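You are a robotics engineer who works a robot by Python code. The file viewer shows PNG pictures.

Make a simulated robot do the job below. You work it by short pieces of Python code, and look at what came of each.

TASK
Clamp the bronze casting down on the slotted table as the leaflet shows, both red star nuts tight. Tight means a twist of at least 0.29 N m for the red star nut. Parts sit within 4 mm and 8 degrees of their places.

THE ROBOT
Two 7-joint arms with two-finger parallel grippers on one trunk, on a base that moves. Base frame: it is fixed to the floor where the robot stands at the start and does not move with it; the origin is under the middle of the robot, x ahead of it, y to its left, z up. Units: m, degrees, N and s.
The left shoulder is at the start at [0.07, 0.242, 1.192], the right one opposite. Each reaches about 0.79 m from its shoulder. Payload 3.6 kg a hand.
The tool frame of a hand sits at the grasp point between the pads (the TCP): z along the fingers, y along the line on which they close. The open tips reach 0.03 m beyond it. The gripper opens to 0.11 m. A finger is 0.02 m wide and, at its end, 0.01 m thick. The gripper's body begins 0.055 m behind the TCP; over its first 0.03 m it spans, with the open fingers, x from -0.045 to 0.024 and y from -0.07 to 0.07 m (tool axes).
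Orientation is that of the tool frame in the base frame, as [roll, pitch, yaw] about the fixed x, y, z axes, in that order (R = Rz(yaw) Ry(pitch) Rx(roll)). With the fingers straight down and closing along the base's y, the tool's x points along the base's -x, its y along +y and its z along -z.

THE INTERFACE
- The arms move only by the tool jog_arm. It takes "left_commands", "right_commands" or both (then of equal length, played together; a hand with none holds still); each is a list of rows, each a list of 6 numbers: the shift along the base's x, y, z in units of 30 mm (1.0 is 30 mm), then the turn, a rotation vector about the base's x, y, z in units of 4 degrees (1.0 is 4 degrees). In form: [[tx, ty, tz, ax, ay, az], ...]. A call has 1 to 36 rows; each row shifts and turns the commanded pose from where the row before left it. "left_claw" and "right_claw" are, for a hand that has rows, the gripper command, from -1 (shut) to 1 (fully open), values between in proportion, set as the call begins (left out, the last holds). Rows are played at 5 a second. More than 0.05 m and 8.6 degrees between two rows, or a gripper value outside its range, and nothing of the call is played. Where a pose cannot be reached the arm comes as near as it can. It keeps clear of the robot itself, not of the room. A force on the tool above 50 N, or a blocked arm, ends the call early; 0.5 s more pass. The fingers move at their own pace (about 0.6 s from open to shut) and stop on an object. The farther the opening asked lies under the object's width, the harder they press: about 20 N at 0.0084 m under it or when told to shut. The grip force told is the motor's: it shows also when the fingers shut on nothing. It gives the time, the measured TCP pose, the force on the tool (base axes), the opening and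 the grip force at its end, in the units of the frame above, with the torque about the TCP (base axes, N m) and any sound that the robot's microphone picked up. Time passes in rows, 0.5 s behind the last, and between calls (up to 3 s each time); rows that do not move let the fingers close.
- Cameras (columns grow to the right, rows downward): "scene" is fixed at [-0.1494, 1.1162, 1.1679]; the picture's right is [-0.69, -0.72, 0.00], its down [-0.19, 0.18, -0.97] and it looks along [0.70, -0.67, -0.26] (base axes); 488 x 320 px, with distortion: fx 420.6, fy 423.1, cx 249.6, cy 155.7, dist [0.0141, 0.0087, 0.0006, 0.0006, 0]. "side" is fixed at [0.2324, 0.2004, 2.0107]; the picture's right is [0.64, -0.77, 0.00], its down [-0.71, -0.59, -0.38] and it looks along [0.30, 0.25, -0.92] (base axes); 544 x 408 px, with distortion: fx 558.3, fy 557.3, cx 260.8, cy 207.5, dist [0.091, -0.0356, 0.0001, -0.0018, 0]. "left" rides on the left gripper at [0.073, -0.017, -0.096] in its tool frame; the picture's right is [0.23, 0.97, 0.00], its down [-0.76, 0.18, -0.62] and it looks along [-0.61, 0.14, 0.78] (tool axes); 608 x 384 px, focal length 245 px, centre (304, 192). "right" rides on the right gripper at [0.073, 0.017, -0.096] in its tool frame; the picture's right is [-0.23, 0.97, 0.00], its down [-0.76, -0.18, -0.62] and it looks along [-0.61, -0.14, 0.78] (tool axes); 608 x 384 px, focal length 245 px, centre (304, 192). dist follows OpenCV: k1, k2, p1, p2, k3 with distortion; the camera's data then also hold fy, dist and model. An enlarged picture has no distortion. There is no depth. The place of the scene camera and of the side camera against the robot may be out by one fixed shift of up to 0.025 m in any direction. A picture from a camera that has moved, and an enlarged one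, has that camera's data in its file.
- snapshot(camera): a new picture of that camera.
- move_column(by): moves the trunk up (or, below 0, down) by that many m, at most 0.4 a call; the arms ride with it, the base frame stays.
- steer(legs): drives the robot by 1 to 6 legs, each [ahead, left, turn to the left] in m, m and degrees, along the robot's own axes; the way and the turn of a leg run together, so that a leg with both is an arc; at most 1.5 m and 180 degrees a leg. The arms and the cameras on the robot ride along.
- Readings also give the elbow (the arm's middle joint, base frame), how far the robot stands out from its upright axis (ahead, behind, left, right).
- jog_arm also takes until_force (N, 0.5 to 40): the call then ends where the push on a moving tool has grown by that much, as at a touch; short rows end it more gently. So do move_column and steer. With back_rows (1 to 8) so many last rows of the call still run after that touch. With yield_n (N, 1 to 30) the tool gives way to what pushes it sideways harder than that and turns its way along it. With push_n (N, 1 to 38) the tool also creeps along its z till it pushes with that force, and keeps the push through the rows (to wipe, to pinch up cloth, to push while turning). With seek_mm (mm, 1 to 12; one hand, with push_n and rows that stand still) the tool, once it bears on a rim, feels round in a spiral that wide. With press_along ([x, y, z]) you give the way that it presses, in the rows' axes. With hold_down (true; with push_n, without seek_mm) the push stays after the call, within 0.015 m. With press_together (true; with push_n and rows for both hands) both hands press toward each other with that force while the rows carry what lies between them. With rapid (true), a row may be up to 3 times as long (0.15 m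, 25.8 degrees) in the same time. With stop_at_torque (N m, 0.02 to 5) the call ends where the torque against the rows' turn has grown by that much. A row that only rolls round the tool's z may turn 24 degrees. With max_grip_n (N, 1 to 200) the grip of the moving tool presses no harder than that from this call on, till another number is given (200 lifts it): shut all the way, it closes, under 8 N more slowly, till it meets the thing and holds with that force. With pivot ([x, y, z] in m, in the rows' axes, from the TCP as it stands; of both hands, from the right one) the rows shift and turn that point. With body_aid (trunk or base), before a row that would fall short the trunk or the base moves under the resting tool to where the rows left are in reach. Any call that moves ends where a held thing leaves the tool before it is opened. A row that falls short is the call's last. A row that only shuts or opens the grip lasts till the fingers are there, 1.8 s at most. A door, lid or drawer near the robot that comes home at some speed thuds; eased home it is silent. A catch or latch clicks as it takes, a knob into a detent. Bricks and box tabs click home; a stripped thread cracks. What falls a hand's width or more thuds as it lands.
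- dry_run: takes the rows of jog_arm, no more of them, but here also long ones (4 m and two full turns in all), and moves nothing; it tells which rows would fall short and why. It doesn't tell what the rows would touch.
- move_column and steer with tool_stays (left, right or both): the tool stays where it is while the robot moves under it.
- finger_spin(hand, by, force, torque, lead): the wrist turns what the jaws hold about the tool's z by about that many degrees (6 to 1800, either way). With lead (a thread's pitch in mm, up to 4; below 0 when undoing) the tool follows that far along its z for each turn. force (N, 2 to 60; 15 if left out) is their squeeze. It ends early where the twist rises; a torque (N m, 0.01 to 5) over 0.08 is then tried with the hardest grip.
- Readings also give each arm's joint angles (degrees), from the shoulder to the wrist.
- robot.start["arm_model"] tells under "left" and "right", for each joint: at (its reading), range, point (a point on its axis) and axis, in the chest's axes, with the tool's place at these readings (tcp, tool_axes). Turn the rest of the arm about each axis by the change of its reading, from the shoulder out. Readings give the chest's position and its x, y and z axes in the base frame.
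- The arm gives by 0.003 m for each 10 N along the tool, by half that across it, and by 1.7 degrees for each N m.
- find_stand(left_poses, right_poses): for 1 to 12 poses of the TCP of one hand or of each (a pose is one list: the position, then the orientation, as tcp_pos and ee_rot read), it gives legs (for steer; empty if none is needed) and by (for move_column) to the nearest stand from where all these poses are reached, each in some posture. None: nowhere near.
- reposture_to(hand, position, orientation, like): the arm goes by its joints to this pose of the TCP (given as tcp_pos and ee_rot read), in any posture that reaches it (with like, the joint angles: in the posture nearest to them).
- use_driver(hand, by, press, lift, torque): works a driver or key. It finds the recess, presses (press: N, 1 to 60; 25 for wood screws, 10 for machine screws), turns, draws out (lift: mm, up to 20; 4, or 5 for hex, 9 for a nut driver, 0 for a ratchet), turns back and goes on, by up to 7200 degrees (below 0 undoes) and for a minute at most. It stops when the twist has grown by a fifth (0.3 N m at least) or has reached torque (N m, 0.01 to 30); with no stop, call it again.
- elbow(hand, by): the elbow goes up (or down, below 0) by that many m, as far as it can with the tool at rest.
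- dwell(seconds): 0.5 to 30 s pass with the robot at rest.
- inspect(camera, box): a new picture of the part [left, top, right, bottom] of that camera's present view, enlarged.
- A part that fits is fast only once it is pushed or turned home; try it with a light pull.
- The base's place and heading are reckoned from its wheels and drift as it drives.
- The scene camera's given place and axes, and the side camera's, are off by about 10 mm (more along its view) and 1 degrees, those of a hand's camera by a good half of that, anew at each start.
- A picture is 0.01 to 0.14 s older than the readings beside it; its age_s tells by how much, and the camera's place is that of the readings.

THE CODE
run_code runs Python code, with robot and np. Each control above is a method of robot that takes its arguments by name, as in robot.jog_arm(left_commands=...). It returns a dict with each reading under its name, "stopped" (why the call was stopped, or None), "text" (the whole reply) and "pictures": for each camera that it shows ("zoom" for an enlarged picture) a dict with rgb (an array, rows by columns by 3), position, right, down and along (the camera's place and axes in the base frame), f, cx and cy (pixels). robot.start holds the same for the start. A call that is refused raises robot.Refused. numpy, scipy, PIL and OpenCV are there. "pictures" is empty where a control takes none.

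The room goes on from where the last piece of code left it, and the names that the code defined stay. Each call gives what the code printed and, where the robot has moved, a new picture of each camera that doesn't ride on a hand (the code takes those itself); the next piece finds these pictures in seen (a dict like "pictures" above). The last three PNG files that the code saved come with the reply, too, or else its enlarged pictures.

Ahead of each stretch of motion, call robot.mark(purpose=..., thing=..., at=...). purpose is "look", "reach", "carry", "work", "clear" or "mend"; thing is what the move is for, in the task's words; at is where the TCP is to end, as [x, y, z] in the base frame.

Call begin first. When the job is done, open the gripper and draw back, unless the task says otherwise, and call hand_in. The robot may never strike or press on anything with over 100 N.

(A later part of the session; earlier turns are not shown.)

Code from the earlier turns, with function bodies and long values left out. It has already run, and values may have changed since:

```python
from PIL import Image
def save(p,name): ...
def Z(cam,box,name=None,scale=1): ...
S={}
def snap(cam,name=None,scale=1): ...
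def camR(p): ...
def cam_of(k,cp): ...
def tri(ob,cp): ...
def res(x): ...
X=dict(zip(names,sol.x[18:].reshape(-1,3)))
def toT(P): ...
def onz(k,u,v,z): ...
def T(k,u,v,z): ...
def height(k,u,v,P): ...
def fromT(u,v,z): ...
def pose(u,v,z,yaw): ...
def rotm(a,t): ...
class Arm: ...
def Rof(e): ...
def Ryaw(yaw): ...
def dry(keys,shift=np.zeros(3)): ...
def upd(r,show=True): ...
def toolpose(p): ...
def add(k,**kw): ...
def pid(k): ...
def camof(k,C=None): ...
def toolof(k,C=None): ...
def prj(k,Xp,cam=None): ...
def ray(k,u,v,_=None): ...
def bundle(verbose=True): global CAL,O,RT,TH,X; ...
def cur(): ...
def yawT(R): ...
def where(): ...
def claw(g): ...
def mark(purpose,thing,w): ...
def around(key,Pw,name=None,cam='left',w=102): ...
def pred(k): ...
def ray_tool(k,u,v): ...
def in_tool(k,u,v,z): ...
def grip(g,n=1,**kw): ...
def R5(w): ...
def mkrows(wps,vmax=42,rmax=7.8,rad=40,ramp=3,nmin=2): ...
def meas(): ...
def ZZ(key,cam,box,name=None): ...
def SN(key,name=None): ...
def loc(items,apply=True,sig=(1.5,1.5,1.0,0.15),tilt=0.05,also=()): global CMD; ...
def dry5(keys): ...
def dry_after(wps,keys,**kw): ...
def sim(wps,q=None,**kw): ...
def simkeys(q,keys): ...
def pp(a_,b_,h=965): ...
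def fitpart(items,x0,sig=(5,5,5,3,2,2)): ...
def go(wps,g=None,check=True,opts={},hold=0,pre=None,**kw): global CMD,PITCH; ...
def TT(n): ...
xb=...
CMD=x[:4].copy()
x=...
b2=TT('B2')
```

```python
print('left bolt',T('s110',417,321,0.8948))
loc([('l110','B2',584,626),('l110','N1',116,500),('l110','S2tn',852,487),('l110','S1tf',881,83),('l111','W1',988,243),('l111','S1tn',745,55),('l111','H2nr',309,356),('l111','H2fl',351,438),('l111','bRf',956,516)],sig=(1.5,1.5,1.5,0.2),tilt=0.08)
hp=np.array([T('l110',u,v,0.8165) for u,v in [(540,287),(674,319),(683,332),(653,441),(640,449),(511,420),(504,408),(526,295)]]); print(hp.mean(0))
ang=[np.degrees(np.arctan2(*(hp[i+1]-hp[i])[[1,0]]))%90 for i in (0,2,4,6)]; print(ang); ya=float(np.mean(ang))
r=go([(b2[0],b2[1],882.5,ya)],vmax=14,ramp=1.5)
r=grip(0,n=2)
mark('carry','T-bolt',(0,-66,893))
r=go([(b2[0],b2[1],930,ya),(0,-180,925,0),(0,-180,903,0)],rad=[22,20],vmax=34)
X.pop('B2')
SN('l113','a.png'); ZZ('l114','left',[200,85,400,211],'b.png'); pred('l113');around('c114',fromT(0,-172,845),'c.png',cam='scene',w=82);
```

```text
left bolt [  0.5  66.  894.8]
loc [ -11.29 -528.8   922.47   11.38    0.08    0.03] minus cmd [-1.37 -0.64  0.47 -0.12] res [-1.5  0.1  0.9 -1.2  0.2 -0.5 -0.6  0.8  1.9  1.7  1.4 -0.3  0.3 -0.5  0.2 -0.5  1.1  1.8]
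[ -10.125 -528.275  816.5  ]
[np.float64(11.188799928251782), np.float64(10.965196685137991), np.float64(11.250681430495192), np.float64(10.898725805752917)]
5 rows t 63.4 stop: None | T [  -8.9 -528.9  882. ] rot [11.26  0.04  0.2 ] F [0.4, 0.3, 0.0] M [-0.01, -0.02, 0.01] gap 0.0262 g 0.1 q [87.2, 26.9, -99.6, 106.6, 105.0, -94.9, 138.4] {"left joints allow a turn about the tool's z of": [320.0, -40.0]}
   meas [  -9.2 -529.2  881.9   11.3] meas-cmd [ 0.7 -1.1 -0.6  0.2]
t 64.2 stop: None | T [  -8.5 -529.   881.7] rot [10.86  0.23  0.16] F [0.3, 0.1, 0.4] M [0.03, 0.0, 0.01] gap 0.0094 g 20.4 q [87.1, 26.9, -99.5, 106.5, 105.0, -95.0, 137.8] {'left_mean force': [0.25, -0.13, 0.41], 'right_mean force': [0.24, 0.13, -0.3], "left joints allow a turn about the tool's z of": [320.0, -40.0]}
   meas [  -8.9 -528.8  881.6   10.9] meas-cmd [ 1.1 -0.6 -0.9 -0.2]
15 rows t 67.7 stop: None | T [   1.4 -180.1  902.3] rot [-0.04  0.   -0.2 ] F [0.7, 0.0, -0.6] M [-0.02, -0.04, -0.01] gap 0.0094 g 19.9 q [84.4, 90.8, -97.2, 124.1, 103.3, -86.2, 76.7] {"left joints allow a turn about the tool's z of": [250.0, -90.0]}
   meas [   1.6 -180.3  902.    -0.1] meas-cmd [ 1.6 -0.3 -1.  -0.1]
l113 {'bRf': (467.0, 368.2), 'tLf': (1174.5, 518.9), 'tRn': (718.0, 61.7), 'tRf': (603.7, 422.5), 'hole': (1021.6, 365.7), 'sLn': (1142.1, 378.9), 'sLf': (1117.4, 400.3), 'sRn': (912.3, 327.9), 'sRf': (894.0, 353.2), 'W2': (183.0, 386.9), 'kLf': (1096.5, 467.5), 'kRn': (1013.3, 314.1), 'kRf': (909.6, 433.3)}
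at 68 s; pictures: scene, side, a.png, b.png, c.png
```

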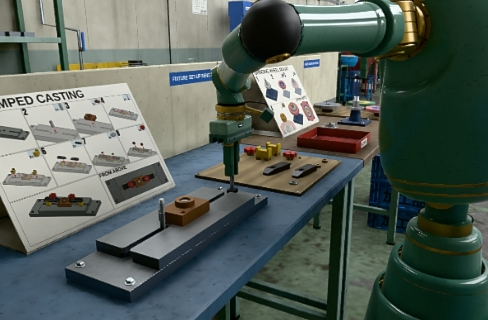

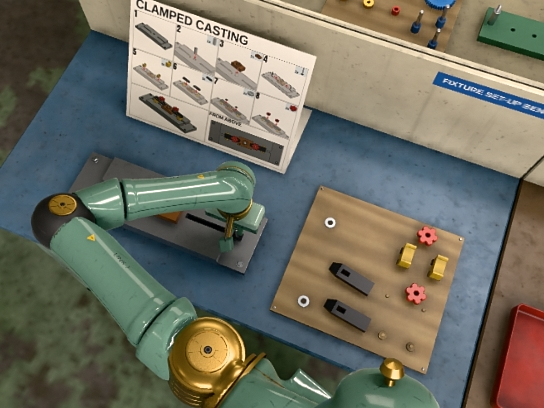

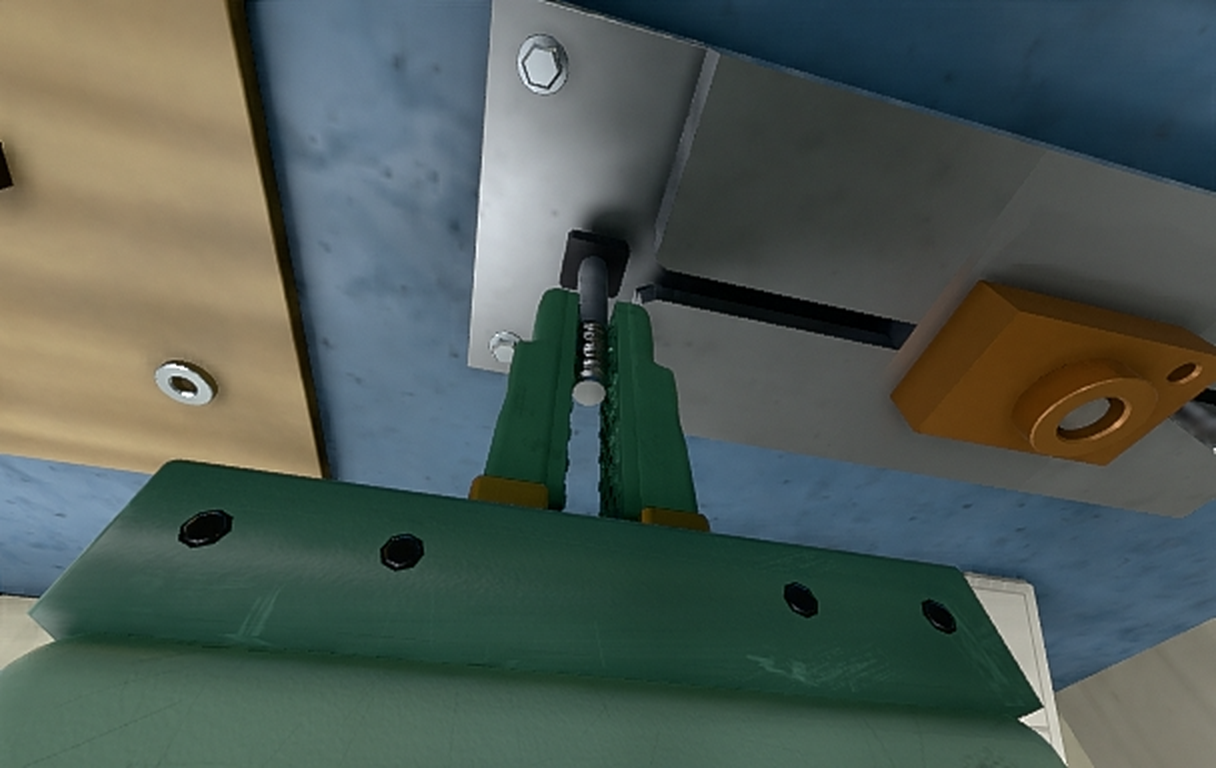

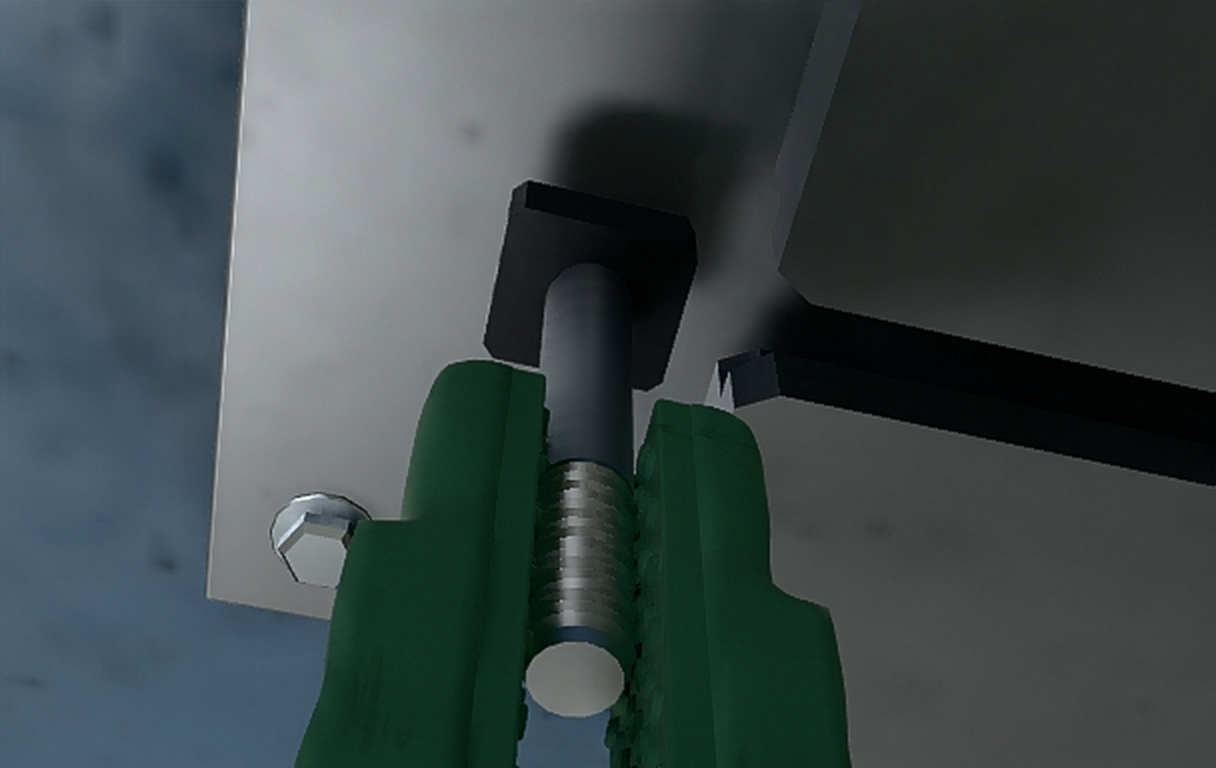

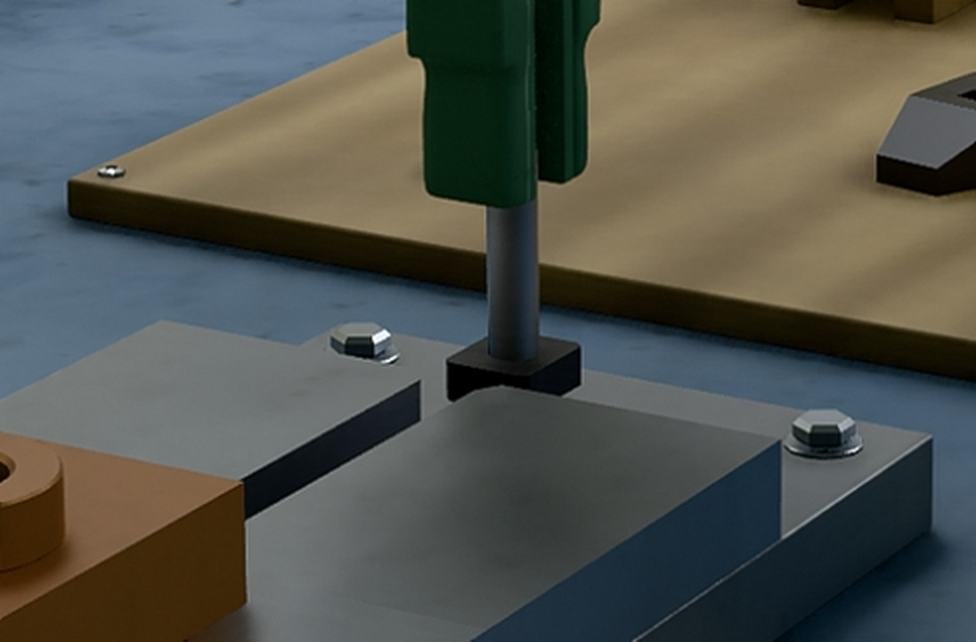

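```python
x=loc([('l114',(-6,-155,838.9),809,303),('l114',(-9,-160,838.9),778,269),('l114',(6,-155,838.9),780,395),('l114','bRf',205,598),('l113','tRn',719,52),('l113','sRn',916,323),('l113','sRf',897,349),('l113','W2',183,383),('l113','kRf',914,431),('l113','kLf',1103,465)],apply=False,sig=(1.5,1.5,1.5,0.3),tilt=0.15)
xb=fitpart([('l114',(-9.6,-9.5,0),529,180),('l114',(-9.6,9.5,0),688,217),('l114',(-8.1,11,8),697,262),('l114',(8.1,11,8),662,382),('l114',(9.6,9.5,8),647,391),('l114',(8.1,-11,8),484,342),('l114',(9.6,-9.5,8),492,357),('l114',(0,0,76),575,679),('c114',(8.1,11,8),447,362),('c114',(-9.6,-9.5,8),580,345),('c114',(-9.6,-9.5,0),581,382)],[0,-180,828.5,0,0,0],sig=(5,5,2,3,1,1))
print([prj('c114',X[n]) for n in ['tRn','tRf','bRn']],prj('c114',fromT(6,-155,838.9)))
```

```text
loc [   1.65 -179.79  902.5    -0.2    -0.07   -0.03] minus cmd [ 1.65  0.21 -0.5  -0.2 ] res [ 1.4  0.  -1.5  1.2  0.6 -2.7 -0.6 -0.7  0.5  2.1  0.1  1.2  0.6  0.8 -0.4  2.6 -0.5 -0.4 -0.4  0. ]
part [   0.23 -180.01  829.89   -1.05    0.24   -0.17] res [-0.1 -0.7 -1.2  0.5  1.3 -1.  -0.1  1.  -0.2 -0.1 -0.9  1.1  1.1 -0.1  0.   0.3  1.3 -1.   0.3  0.5 -0.4  1.9]
[array([780.719 , 439.6135]), array([161.2729, 318.6458]), array([933.6509, 434.8435])] [420.9661 379.444 ]
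at 68 s; pictures: none, as the robot has not moved
```

```python
CMD=x[:4].copy()
r=go([(1.6,-179,892.3,0.6),(1.6,-65.9,892.3,0.6)],rad=3,vmax=5,ramp=0,opts=dict(until_force=5))
SN('l115','a.png'); ZZ('l116','left',[200,85,400,211],'b.png'); pred('l115'); pred('l116')
```

```text
25 rows t 73.0 stop: None | T [  2.4 -67.8 892.4] rot [ 0.86  0.1  -0.3 ] F [0.3, -0.8, -2.1] M [-0.01, -0.01, -0.06] gap 0.0094 g 20.1 q [84.4, 101.7, -99.8, 111.8, 106.6, -79.7, 51.3] {"left joints allow a turn about the tool's z of": [220.0, -120.0]}
   meas [  1.8 -67.3 892.5   0.9] meas-cmd [ 0.2 -1.4  0.2  0.3]
l115 {'bLf': (1084.0, 492.9), 'bRf': (173.4, 326.4), 'tLf': (1006.9, 506.7), 'tRf': (321.1, 388.6), 'hole': (773.2, 323.6), 'sLn': (916.9, 341.1), 'sLf': (897.3, 366.8), 'sRn': (629.3, 275.3), 'sRf': (620.2, 306.7), 'kLn': (970.4, 315.6), 'kLf': (866.5, 442.2), 'kRn': (689.4, 247.9), 'kRf': (633.6, 398.7)}
l116 {'hole': (1134.5, 467.9), 'sRn': (697.1, 321.2), 'sRf': (669.6, 416.5), 'kRn': (880.0, 237.8), 'kRf': (710.3, 696.3)}
at 73 s; pictures: scene, side, a.png, b.png
```

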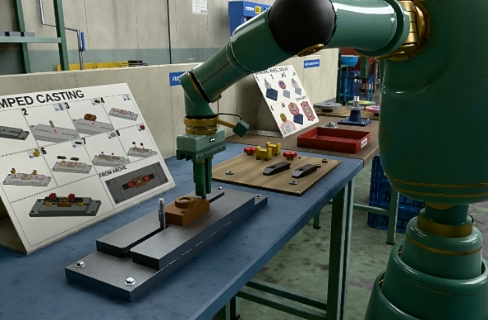

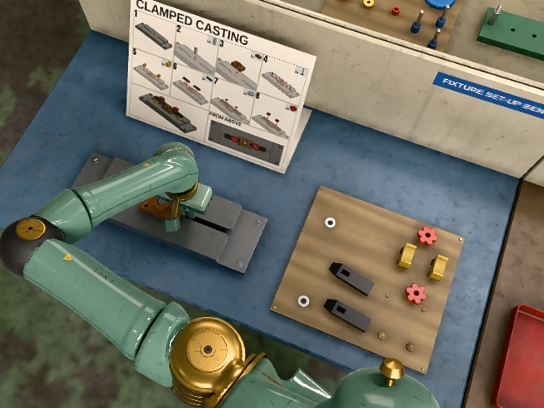

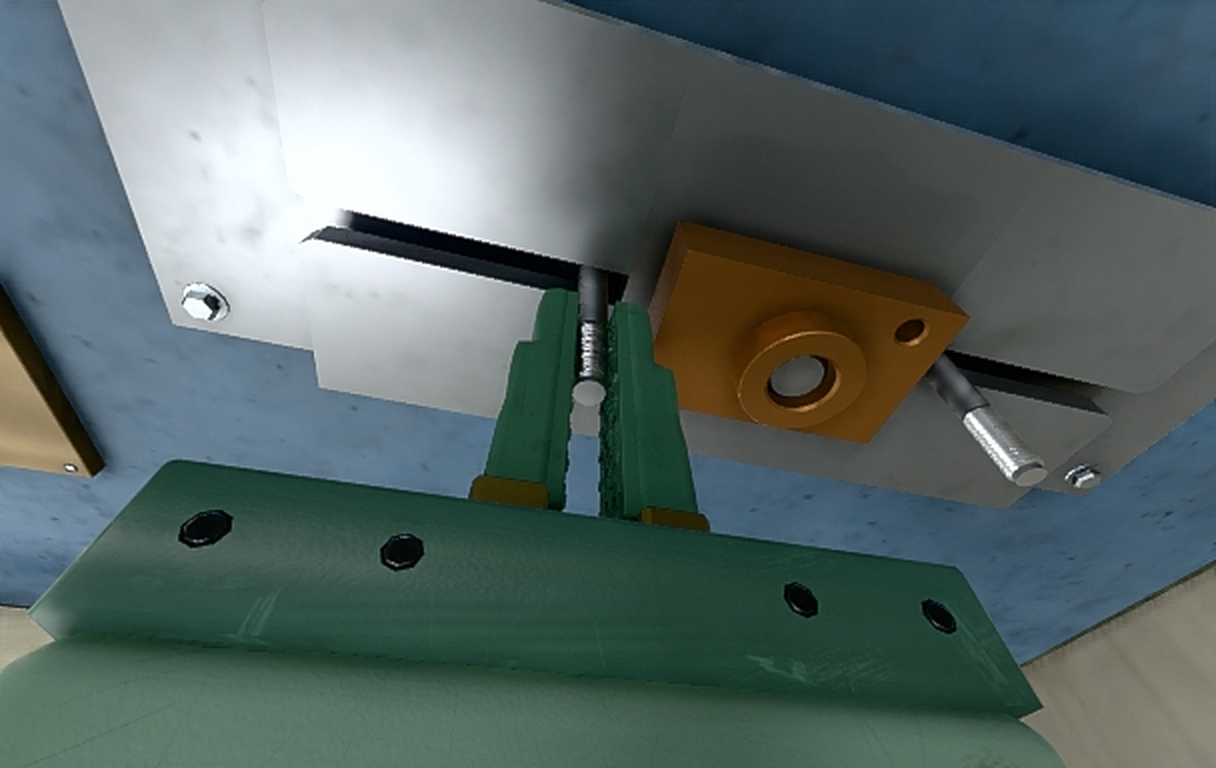

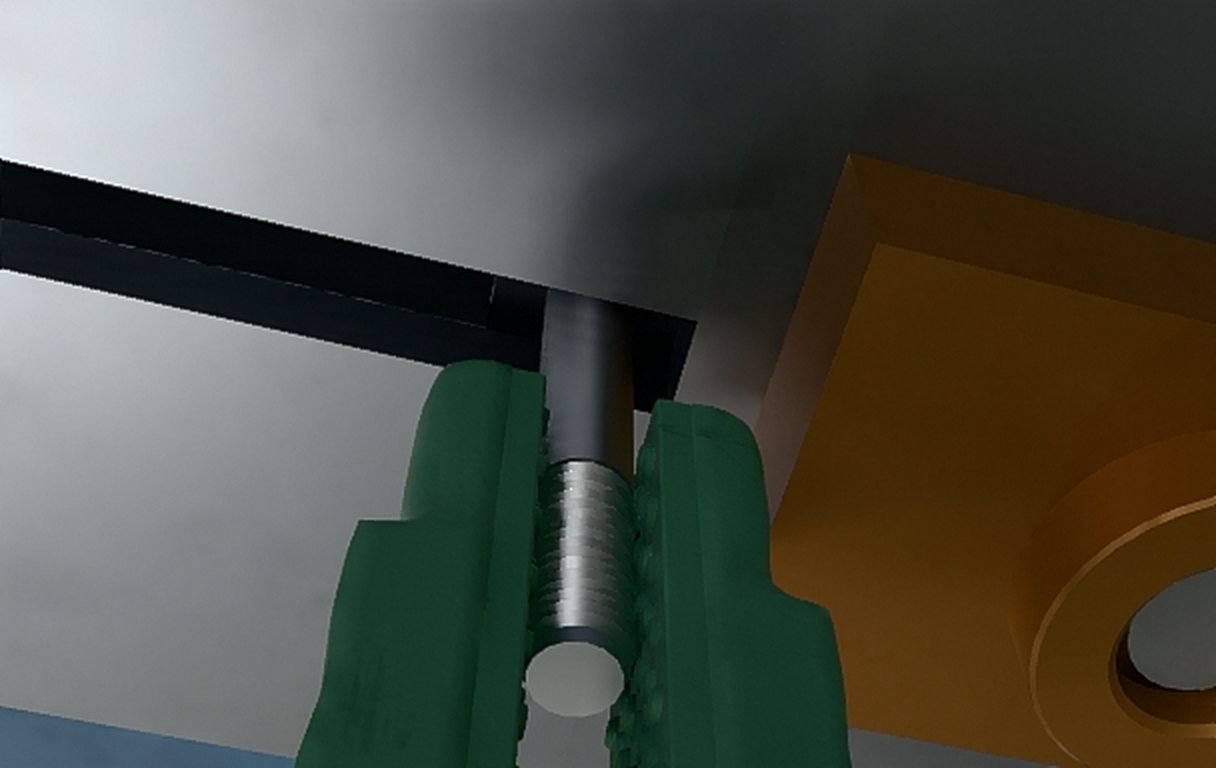

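```python
x=loc([('l116','sRn',697,322),('l116','kRn',877,243),('l115','kLn',969,317),('l115','kLf',867,443),('l115','bRf',172,325),('l115','tRf',319,387),('l115','tLf',1007,508)],sig=(1.5,1.5,1.5,0.3),tilt=0.1)
h1=np.array([99.8,-540.2]); h2=np.array([99.8,-610.2])
mark('clear','T-bolt',(CMD[0],CMD[1],945))
grip(20)
mark('reach','heel block',(*h1,852.5))
r=go([(CMD[0],CMD[1],958,CMD[3]),(*h1,920,0.2),(*h1,888,0.2)],g=38,rad=[25,28])
ZZ('l120','left',[180,75,420,226],'a.png'); pred('l120'); around('c120',fromT(0,0,870),'c.png',cam='scene',w=90); print(prj('c120',fromT(0,66,894.8)),prj('c120',fromT(0,-66,894.8)))
```

```text
loc [  1.4  -65.72 892.09   0.73  -0.03  -0.03] minus cmd [-0.2   0.18 -0.21  0.13] res [-1.6  1.4  1.3 -1.9  0.7  0.2 -1.4  0.4  0.3  1.   1.2  1.6 -1.2 -0.1]
t 73.6 stop: None | T [  1.8 -67.  893.2] rot [ 0.86  0.1  -0.2 ] F [0.4, 0.6, 0.2] M [0.0, 0.02, 0.0] gap 0.0201 g 0.0 q [84.3, 101.7, -99.8, 111.7, 106.6, -79.6, 51.2] {'left_mean force': [0.2, -0.19, -0.87], 'right_mean force': [0.17, -0.18, -0.04], "left joints allow a turn about the tool's z of": [220.0, -120.0]}
   meas [  1.3 -66.2 893.    0.9] meas-cmd [-0.1 -0.5  0.9  0.2]
17 rows t 77.3 stop: None | T [ 100.2 -541.6  889.4] rot [ 0.46  0.1  -0.  ] F [0.6, -1.0, -0.3] M [0.01, 0.0, 0.02] gap 0.0382 g 0.0 q [85.0, 22.3, -91.3, 80.8, 109.3, -98.6, 106.8] {"left joints allow a turn about the tool's z of": [280.0, -70.0]}
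   meas [ 100.2 -540.6  889.     0.4] meas-cmd [ 0.4 -0.4  1.   0.2]
l120 {'N2': (333.9, 649.3), 'H1nl': (719.6, 261.1), 'H1nr': (531.8, 219.3), 'H1fl': (632.6, 556.4), 'H2nl': (92.9, 117.3), 'H2fl': (102.3, 455.6), 'H1b': (704.4, 167.7), 'H2b': (168.6, 38.0)}
[247.8722 316.0851] [701.692  101.0025]
at 77 s; pictures: scene, side, a.png, c.png
```

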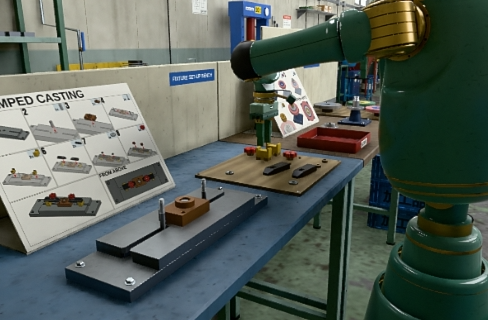

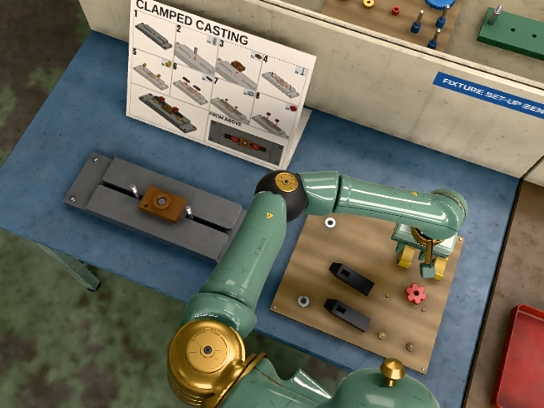

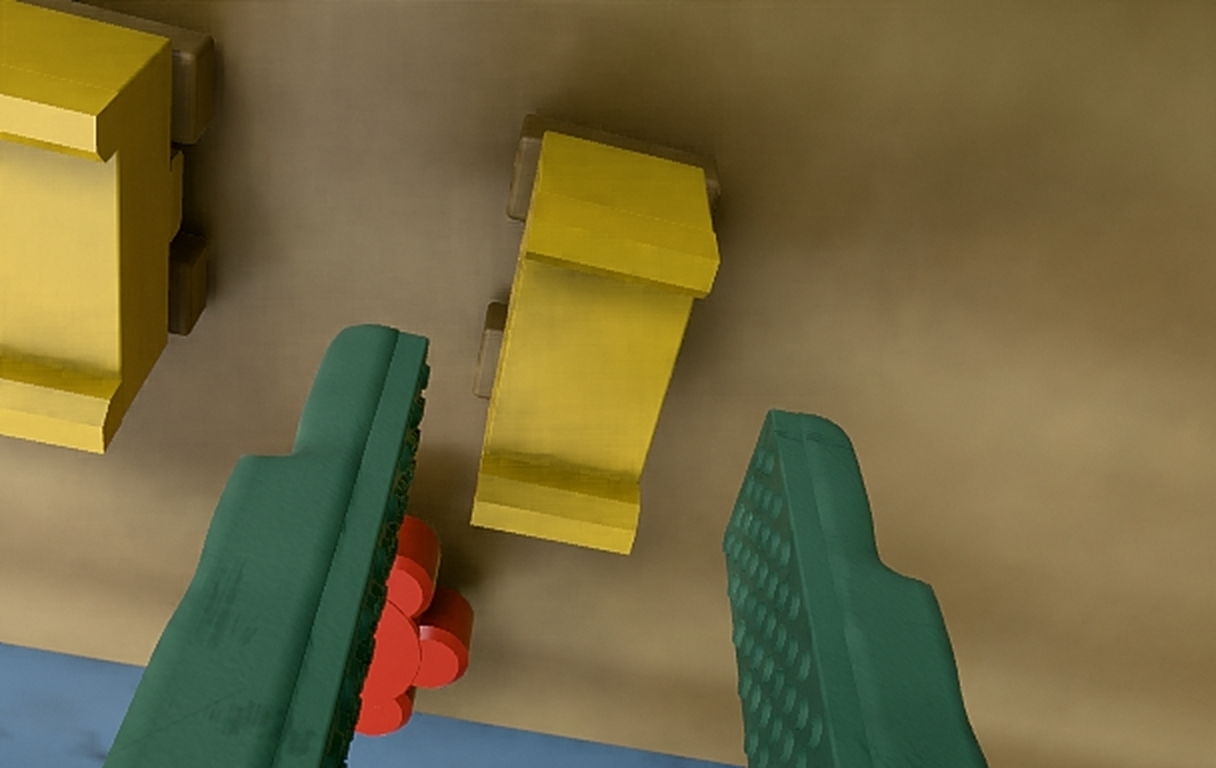

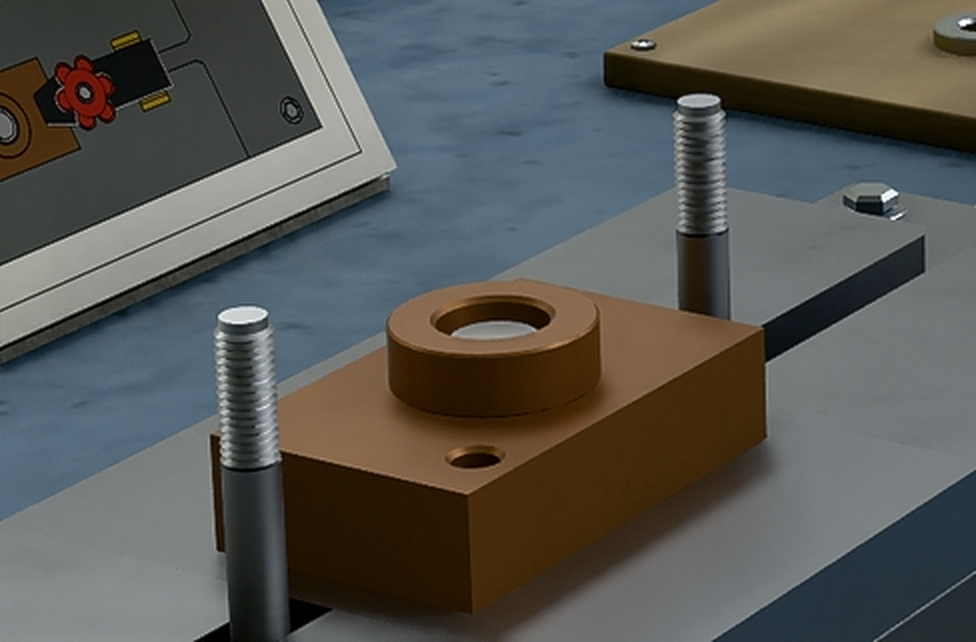

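```python
around('s120',fromT(0,0,880),None,cam='side',w=92)
loc([('l120','H1nl',720,260),('l120','H1fl',630,555),('l120','H2nl',96,116),('l120','H2fl',103,453),('l120','H1b',702,168),('l120','H2b',170,40),('l120',(121.8,-551.1,848.5),471,525),('l120',(78,-551.4,818.5),546,131)],sig=(1.5,1.5,1.5,0.2),tilt=0.08)
r=go([(*h1,852.5,0.2)],vmax=14,ramp=1.5)
r=grip(0,n=2)
mark('carry','heel block',(0,112,873))
r=go([(*h1,955,0.2),(0,112,960,0),(0,112,888,0)],rad=[60,28],vmax=36)
for n in [n for n in X if n.startswith('H1')]: X.pop(n)
SN('l123','a.png'); ZZ('l124','left',[200,85,400,211],'b.png'); pred('l123');around('c124',fromT(0,112,860),'c.png',cam='scene',w=82);
```

```text
loc [  99.48 -540.15  888.77    0.32   -0.01    0.02] minus cmd [-0.32  0.05  0.77  0.12] res [-1.6  1.1  1.3 -0.  -0.7  0.9  0.6  0.7  1.4  0.2  0.4 -1.9  1.3 -0.4 -2.2 -0.8]
4 rows t 78.4 stop: None | T [ 100.3 -542.2  852.9] rot [0.06 0.3  0.1 ] F [-0.9, -0.3, -0.4] M [-0.01, 0.02, 0.0] gap 0.0382 g 0.1 q [80.9, 21.0, -91.5, 77.2, 104.7, -94.9, 103.0] {"left joints allow a turn about the tool's z of": [280.0, -70.0]}
   meas [ 100.2 -542.1  852.6    0.1] meas-cmd [ 0.4 -1.9  0.1 -0.1]
t 79.2 stop: None | T [ 100.9 -539.9  853.6] rot [ 0.06  0.3  -0.  ] F [0.6, -0.8, -0.7] M [0.01, -0.01, 0.02] gap 0.0214 g 20.0 q [81.0, 21.1, -91.5, 77.4, 104.7, -94.9, 103.1] {'left_mean force': [0.17, -0.32, -0.21], 'right_mean force': [0.1, -0.07, 0.05], "left joints allow a turn about the tool's z of": [280.0, -70.0]}
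   meas [ 100.7 -540.3  852.7    0. ] meas-cmd [ 0.9 -0.1  0.2 -0.2]
26 rows t 84.8 stop: None | T [  0.7 110.2 890.4] rot [0.06 0.3  0.1 ] F [-0.6, -1.0, -1.8] M [-0.04, 0.0, 0.02] gap 0.0214 g 19.7 q [88.3, 103.0, -105.3, 77.7, 120.1, -78.6, 11.7] {"left joints allow a turn about the tool's z of": [190.0, -160.0]}
   meas [  0.4 110.5 889.3  -0. ] meas-cmd [ 0.4 -1.5  1.3 -0. ]
l123 {'bLn': (994.3, 141.6), 'bLf': (790.4, 445.8), 'tLn': (829.1, 98.1), 'tLf': (666.5, 456.9), 'hole': (224.8, 217.5), 'sLn': (414.9, 240.2), 'sLf': (415.4, 275.6), 'sRn': (0.3, 151.1), 'sRf': (23.1, 195.6), 'kLn': (344.4, 181.1), 'kLf': (361.7, 362.6), 'kRf': (29.9, 304.7)}
at 85 s; pictures: scene, side, a.png, b.png, c.png
```

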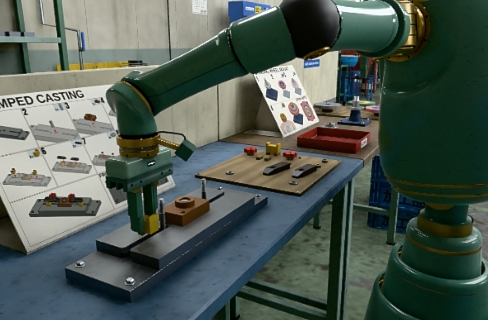

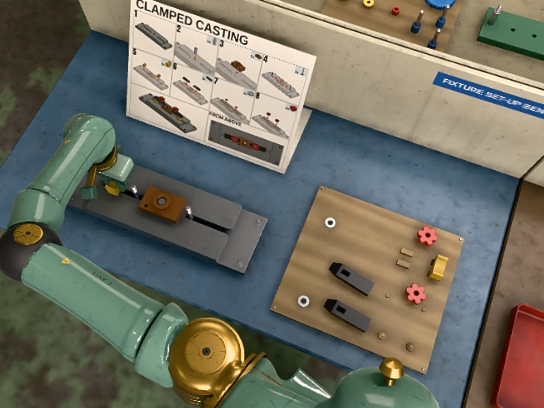

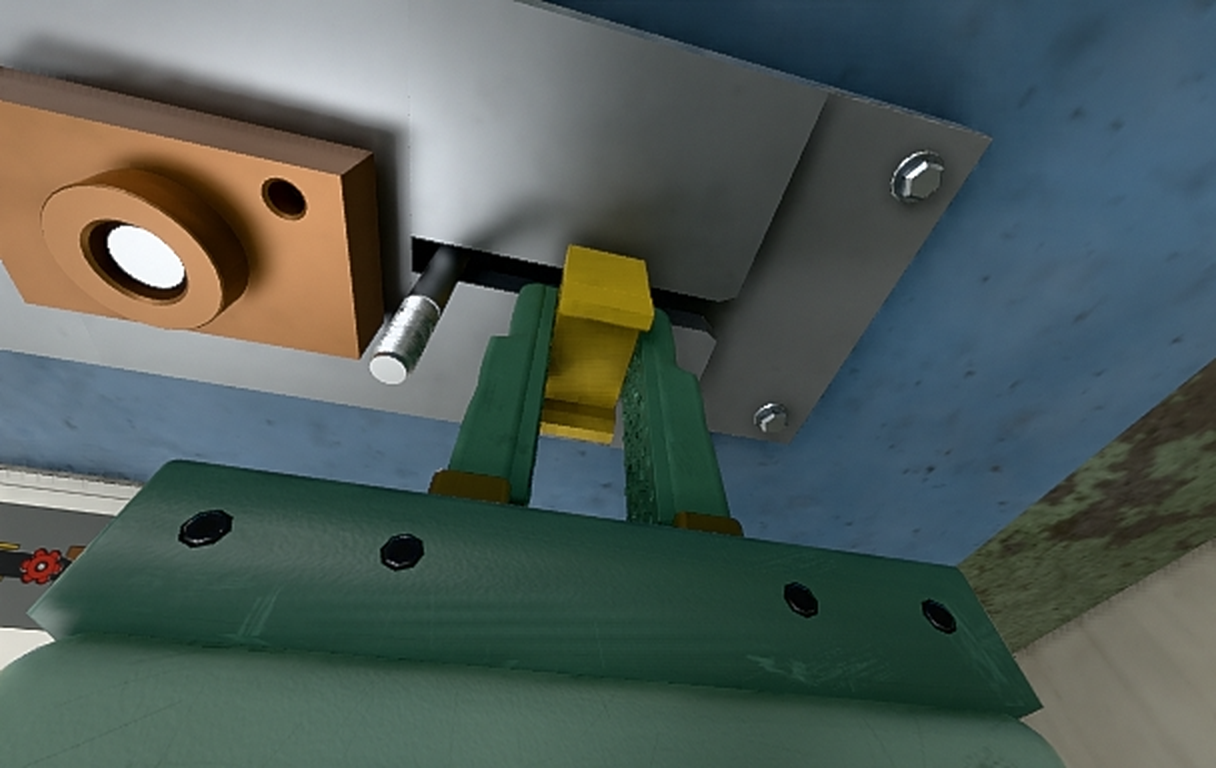

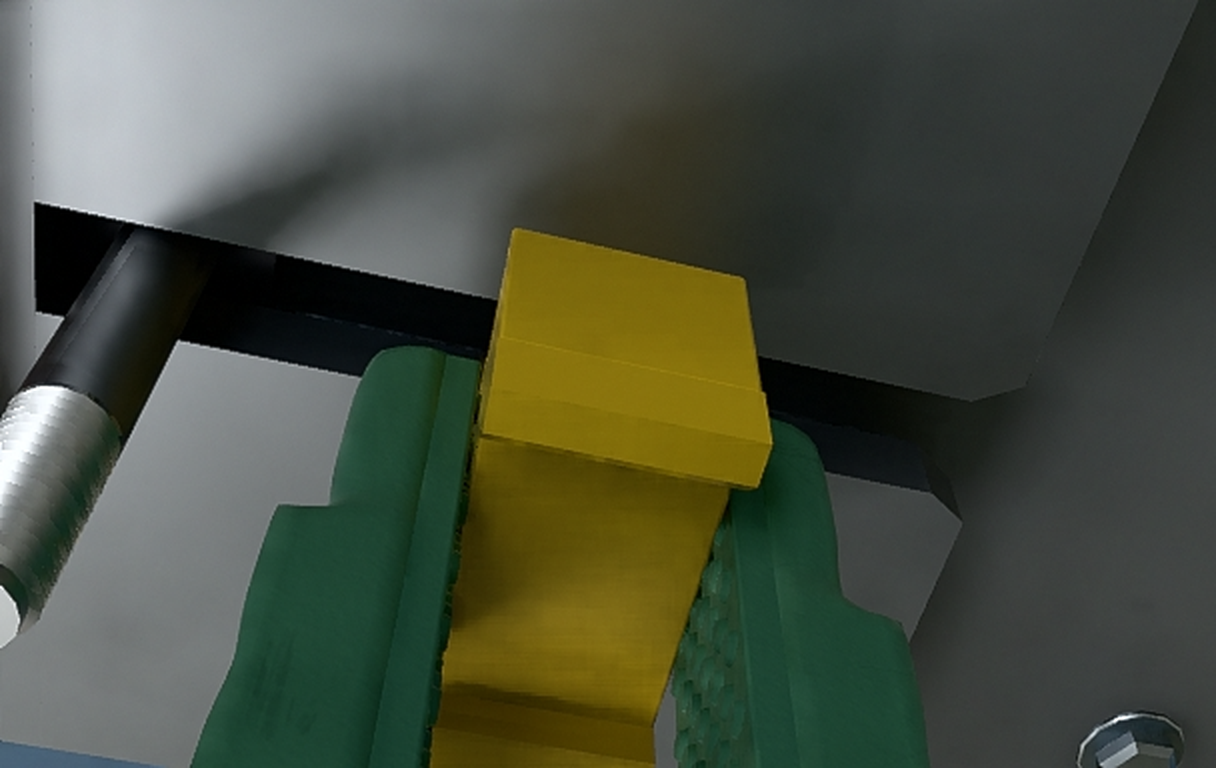

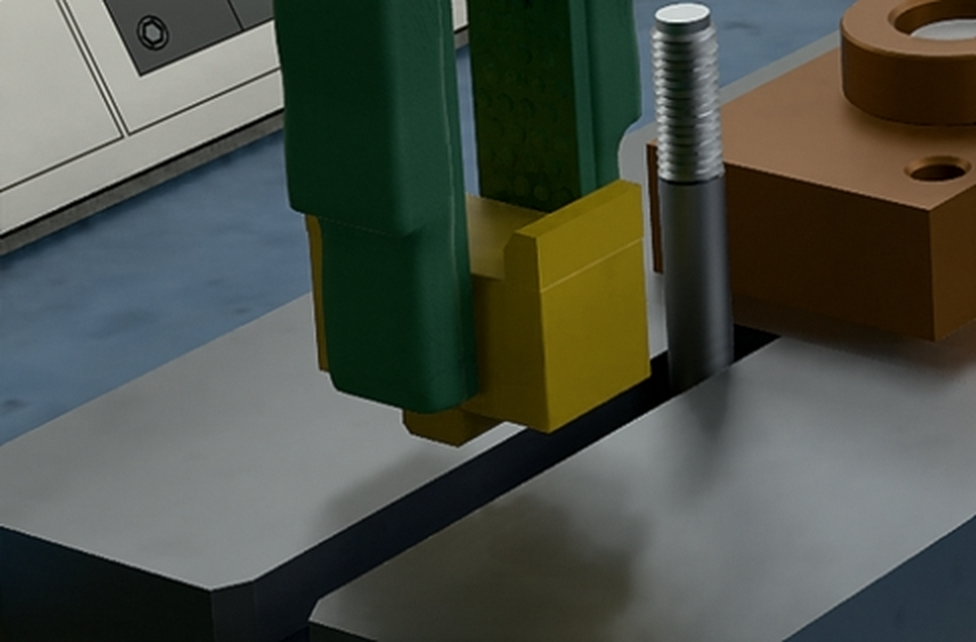

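```python
x=loc([('l124','sLn',34,202),('l124','sLf',36,312),('l124',(-6,155,838.9),973,402),('l124',(-9,160,838.9),1026,386),('l124',(6,155,838.9),930,492),('l124',(9,160,838.9),962,521),('l123','bLn',992,139),('l123','tLn',827,95),('l123','kLn',341,176),('l123','kLf',359,359),('l123','kRf',25,302)],apply=False,sig=(1.5,1.5,1.5,0.3),tilt=0.15)
xh=fitpart([('l124',(-22,-11,0),513,228),('l124',(-22,11,0),744,277),('l124',(-22,11,30),772,444),('l123',(22,11,30),612,444),('l123',(22,-11,30),539,433),('c124',(-22,11,0),550,433),('c124',(-22,-11,0),651,375),('c124',(-22,11,30),536,237),('c124',(-22,-11,30),640,184)],[0,112,854,0,0,0])
assert abs(xh[0])<2 and abs(xh[1]-112)<2 and abs(xh[3])<1.5
CMD=x[:4].copy(); u_,v_,z_,y_=CMD+[0.2-xh[0],112-xh[1],838.9-xh[2],-xh[3]]
r=go([(u_,v_,z_+10,y_),(u_,v_,z_-0.8,y_)],rad=2,vmax=4,ramp=0,opts=dict(until_force=5))
around('c125',fromT(0,112,860),'c.png',cam='scene',w=82); print([prj('c125',fromT(*p)) for p in [(-22,123,838.9),(-22,101,838.9),(-22,101,868.9)]])
```

```text
loc [  0.99 112.89 887.86   0.08   0.02   0.02] minus cmd [ 0.99  0.89 -0.14  0.08] res [ 1.7  1.4  1.5 -0.1 -2.8 -0.2 -2.9  1.5  1.7 -0.8  0.9 -0.5  2.1 -0.8  1.2 -1.6 -1.1 -0.1 -0.9  0.7 -1.6 -1.2]
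part [  1.08 113.08 854.42   0.92   0.08  -0.3 ] res [-0.8  1.3  1.5  0.2  0.4  1.5  0.5  0.  -1.9 -0.1  1.1  1.4  0.9  0.3  2.   1.3  0.3 -0.3]
5 rows t 86.2 stop: None | T [ -0.1 110.1 873.1] rot [-0.94  0.2   0.1 ] F [0.4, -1.4, -1.3] M [0.01, -0.03, -0.01] gap 0.0214 g 19.6 q [87.5, 101.7, -107.8, 76.7, 120.2, -74.6, 9.2] {"left joints allow a turn about the tool's z of": [180.0, -160.0]}
   meas [  0.3 110.6 873.   -0.9] meas-cmd [ 0.2 -1.2  1.5 -0. ]
[array([565.5429, 533.4983]), array([667.364, 473.505]), array([656.9211, 283.6993])]
at 86 s; pictures: scene, side, c.png
```

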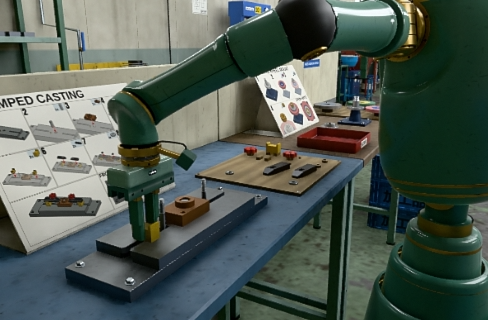

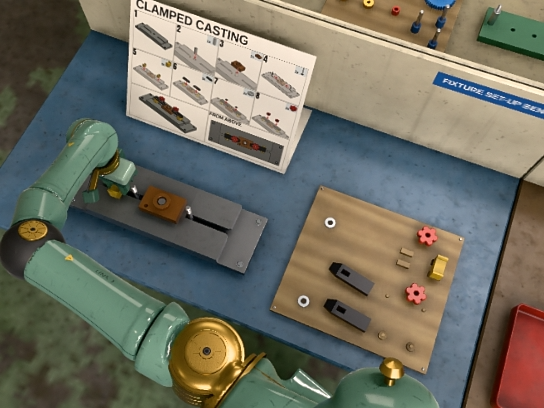

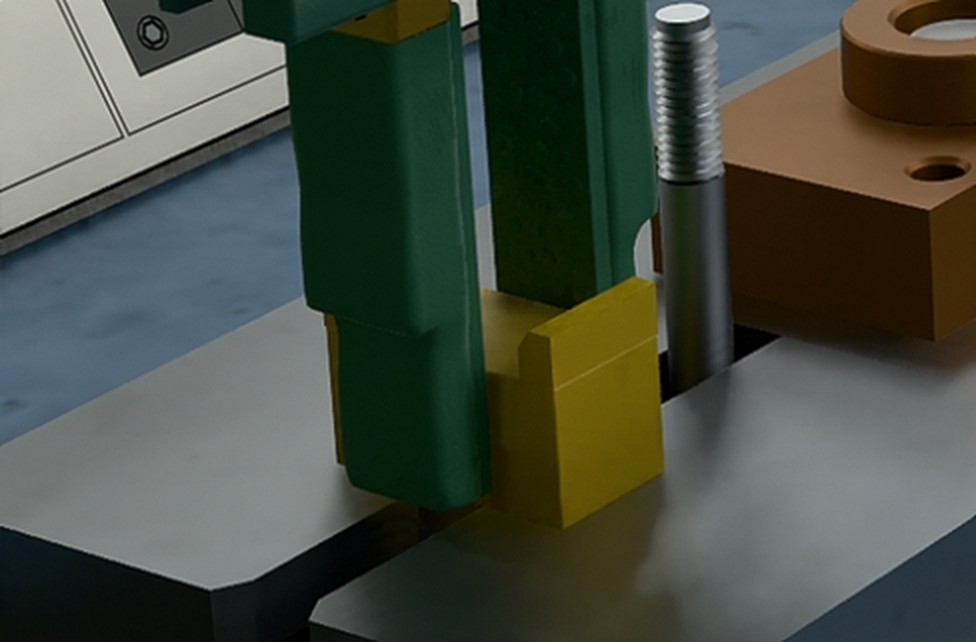

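```python
mark('clear','heel block',(CMD[0],CMD[1],945))
grip(35)
mark('reach','heel block',(*h2,852.5))
CMD=CMD+[0,0,0.8,0]
r=go([(CMD[0],CMD[1],955,CMD[3]),(20,-100,950,0),(*h2,920,0.2),(*h2,888,0.2)],rad=[25,50,28])
ZZ('l130','left',[180,75,420,226],'a.png'); pred('l130'); around('s130',fromT(0,85,870),'c.png',cam='side',w=92); print([prj('s130',fromT(*p)) for p in [(-22,123,868.9),(-22,101,868.9),(22,123,868.9),(22,101,868.9),(0,66,894.8)]])
```

```text
t 86.7 stop: None | T [ -1.5 109.2 873.4] rot [-0.94  0.2   0.1 ] F [0.5, -0.2, -0.3] M [0.0, 0.0, 0.01] gap 0.0358 g 0.1 q [87.4, 101.8, -107.9, 76.8, 120.2, -74.5, 9.0] {'left_mean force': [-0.36, -0.3, -0.06], 'right_mean force': [-0.11, 0.45, 0.08], "left joints allow a turn about the tool's z of": [180.0, -160.0]}
   meas [ -0.9 110.1 873.2  -1. ] meas-cmd [-1.1 -1.7  1.6 -0.1]
23 rows t 91.7 stop: None | T [ 100.  -612.6  888. ] rot [ 0.36 -0.   -0.1 ] F [-0.1, 0.4, -0.1] M [0.02, -0.03, -0.04] gap 0.0358 g 0.0 q [85.9, 9.0, -91.9, 66.3, 110.3, -98.0, 105.1] {"left joints allow a turn about the tool's z of": [280.0, -70.0]}
   meas [  99.4 -612.2  887.8    0.3] meas-cmd [-0.4 -2.  -0.2  0.1]
l130 {'N2': (745.8, 719.7), 'H2nl': (719.8, 260.6), 'H2nr': (533.1, 218.3), 'H2fl': (631.1, 555.6), 'H2b': (704.7, 166.7)}
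[array([307.1042, 445.5066]), array([411.1795, 486.3538]), array([417.7277, 249.9052]), array([520.8008, 289.748 ]), array([602.8841, 394.3921])]
at 92 s; pictures: scene, side, a.png, c.png
```

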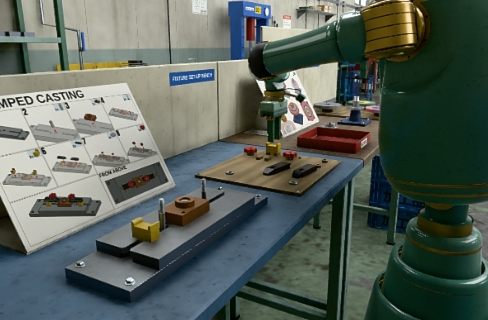

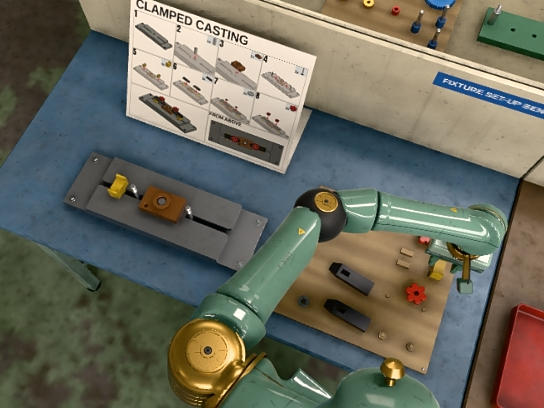

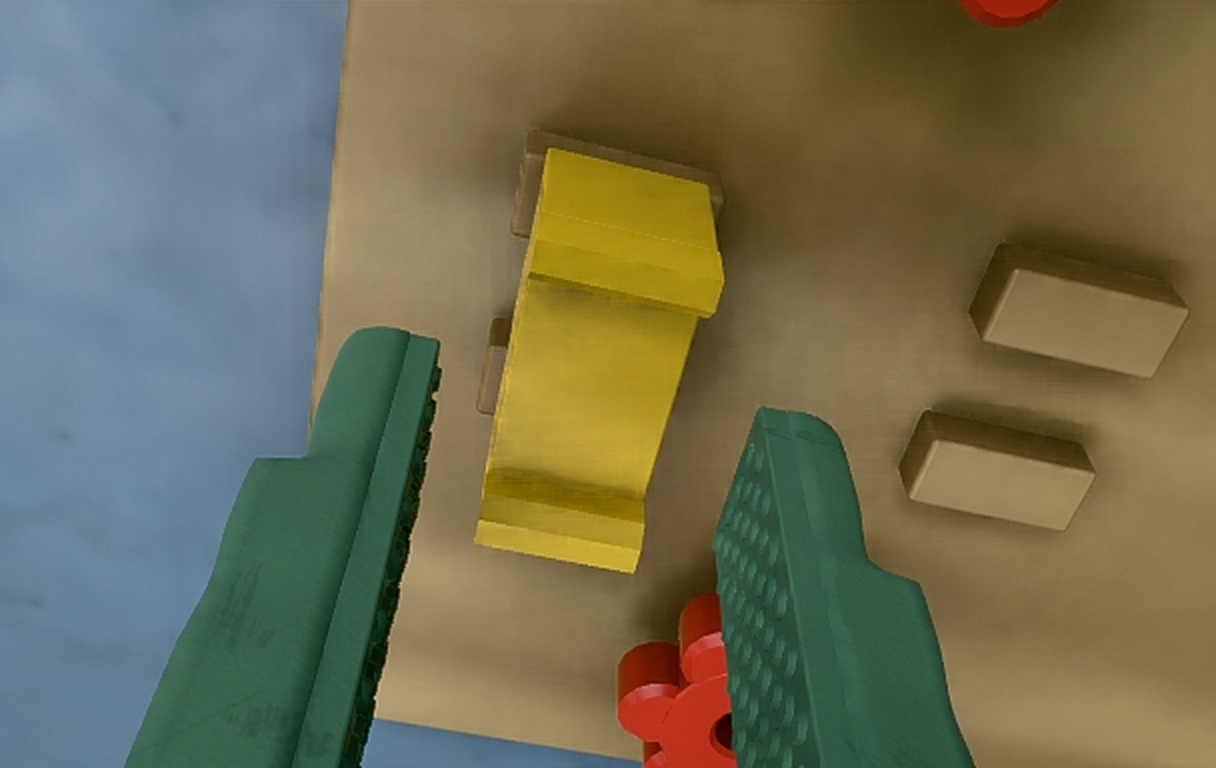

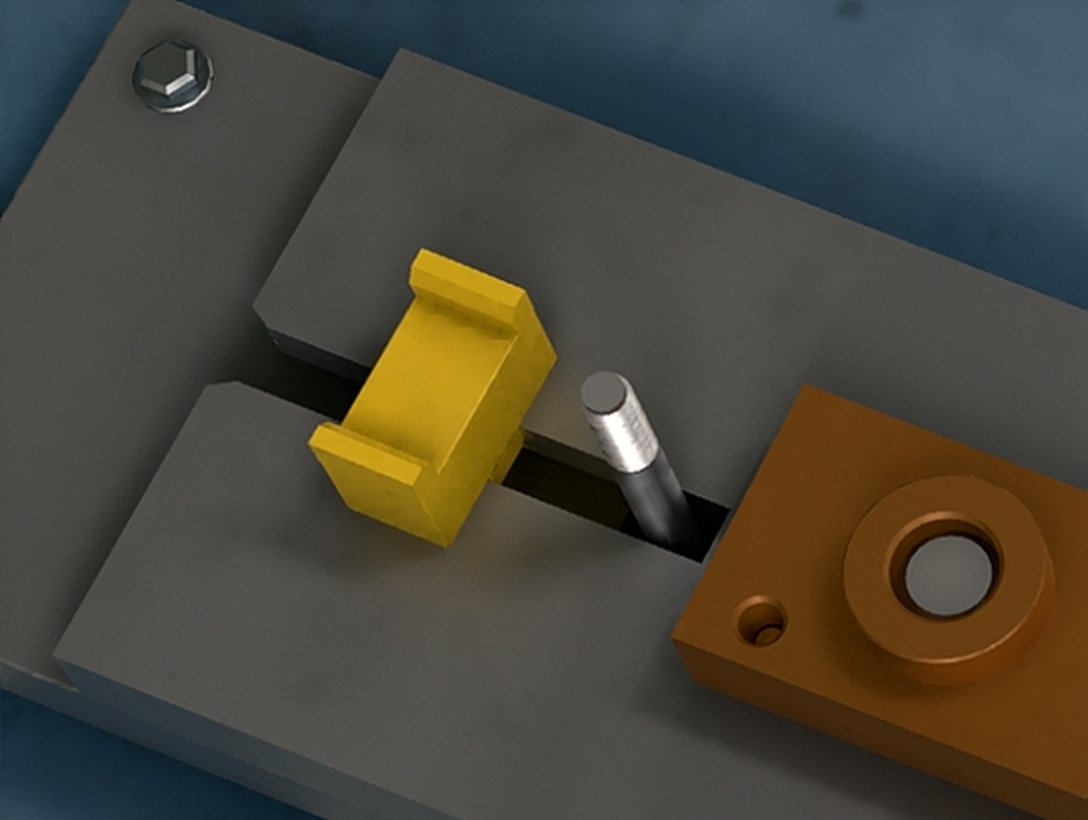

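```python
loc([('l130','H2nl',724,280),('l130','H2fl',635,573),('l130','H2b',707,185),('l130',(121.7,-621.2,848.5),474,543),('l130',(77.8,-621.4,818.5),549,148)],sig=(1.5,1.5,1.5,0.2),tilt=0.08)
r=go([(*h2,852.5,0.1)],vmax=14,ramp=1.5)
r=grip(0,n=2)
mark('carry','heel block',(0,-112,873))
r=go([(*h2,915,0.1),(0,-112,920,0),(0,-112,888,0)],rad=[35,28],vmax=36)
for n in [n for n in X if n.startswith('H2')]: X.pop(n)
SN('l133','a.png'); ZZ('l134','left',[200,100,400,226],'b.png'); pred('l133');around('c134',fromT(0,-112,860),'c.png',cam='scene',w=82);
```

```text
loc [  97.99 -611.08  886.76    0.22   -0.      0.02] minus cmd [-1.81 -0.88 -1.24  0.02] res [-0.5  1.3 -0.8 -0.4  0.9 -0.3  1.6 -0.1 -1.2 -1.2]
4 rows t 93.0 stop: None | T [ 102.  -611.7  854.3] rot [ 0.26 -0.   -0.1 ] F [-0.4, 1.0, 0.0] M [0.0, 0.02, 0.02] gap 0.0358 g 0.1 q [82.2, 7.7, -92.2, 62.2, 106.3, -94.4, 101.3] {"left joints allow a turn about the tool's z of": [270.0, -70.0]}
   meas [ 101.7 -611.5  853.9    0.2] meas-cmd [ 1.9 -1.3  1.4  0.1]
t 93.7 stop: None | T [ 101.8 -613.   853.9] rot [ 0.06  0.1  -0.  ] F [1.5, -0.7, -0.4] M [-0.01, 0.03, 0.0] gap 0.0217 g 20.4 q [82.2, 7.5, -92.1, 61.9, 106.3, -94.5, 100.9] {'left_mean force': [-0.06, 0.3, 0.1], 'right_mean force': [-0.07, 0.26, 0.11], "left joints allow a turn about the tool's z of": [270.0, -70.0]}
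   meas [ 102.1 -612.6  853.4    0. ] meas-cmd [ 2.3 -2.4  0.9 -0.1]
20 rows t 98.2 stop: None | T [   1.4 -112.2  890. ] rot [ 0.06  0.1  -0.1 ] F [-0.2, -0.7, -2.2] M [-0.03, 0.0, -0.01] gap 0.0217 g 20.2 q [77.1, 97.8, -93.3, 117.5, 103.6, -79.6, 60.6] {"left joints allow a turn about the tool's z of": [230.0, -110.0]}
   meas [   1.5 -111.8  889.2   -0. ] meas-cmd [ 1.5  0.2  1.2 -0. ]
l133 {'bLf': (1162.2, 509.6), 'bRf': (293.1, 360.3), 'tLf': (1093.0, 525.8), 'tRf': (439.9, 420.4), 'hole': (891.4, 356.4), 'sLn': (1029.6, 371.4), 'sLf': (1006.4, 395.5), 'sRn': (758.7, 313.1), 'sRf': (744.7, 342.1), 'kLn': (1104.9, 353.1), 'kLf': (979.7, 470.5), 'kRn': (843.4, 293.9), 'kRf': (760.2, 432.2)}
at 98 s; pictures: scene, side, a.png, b.png, c.png
```

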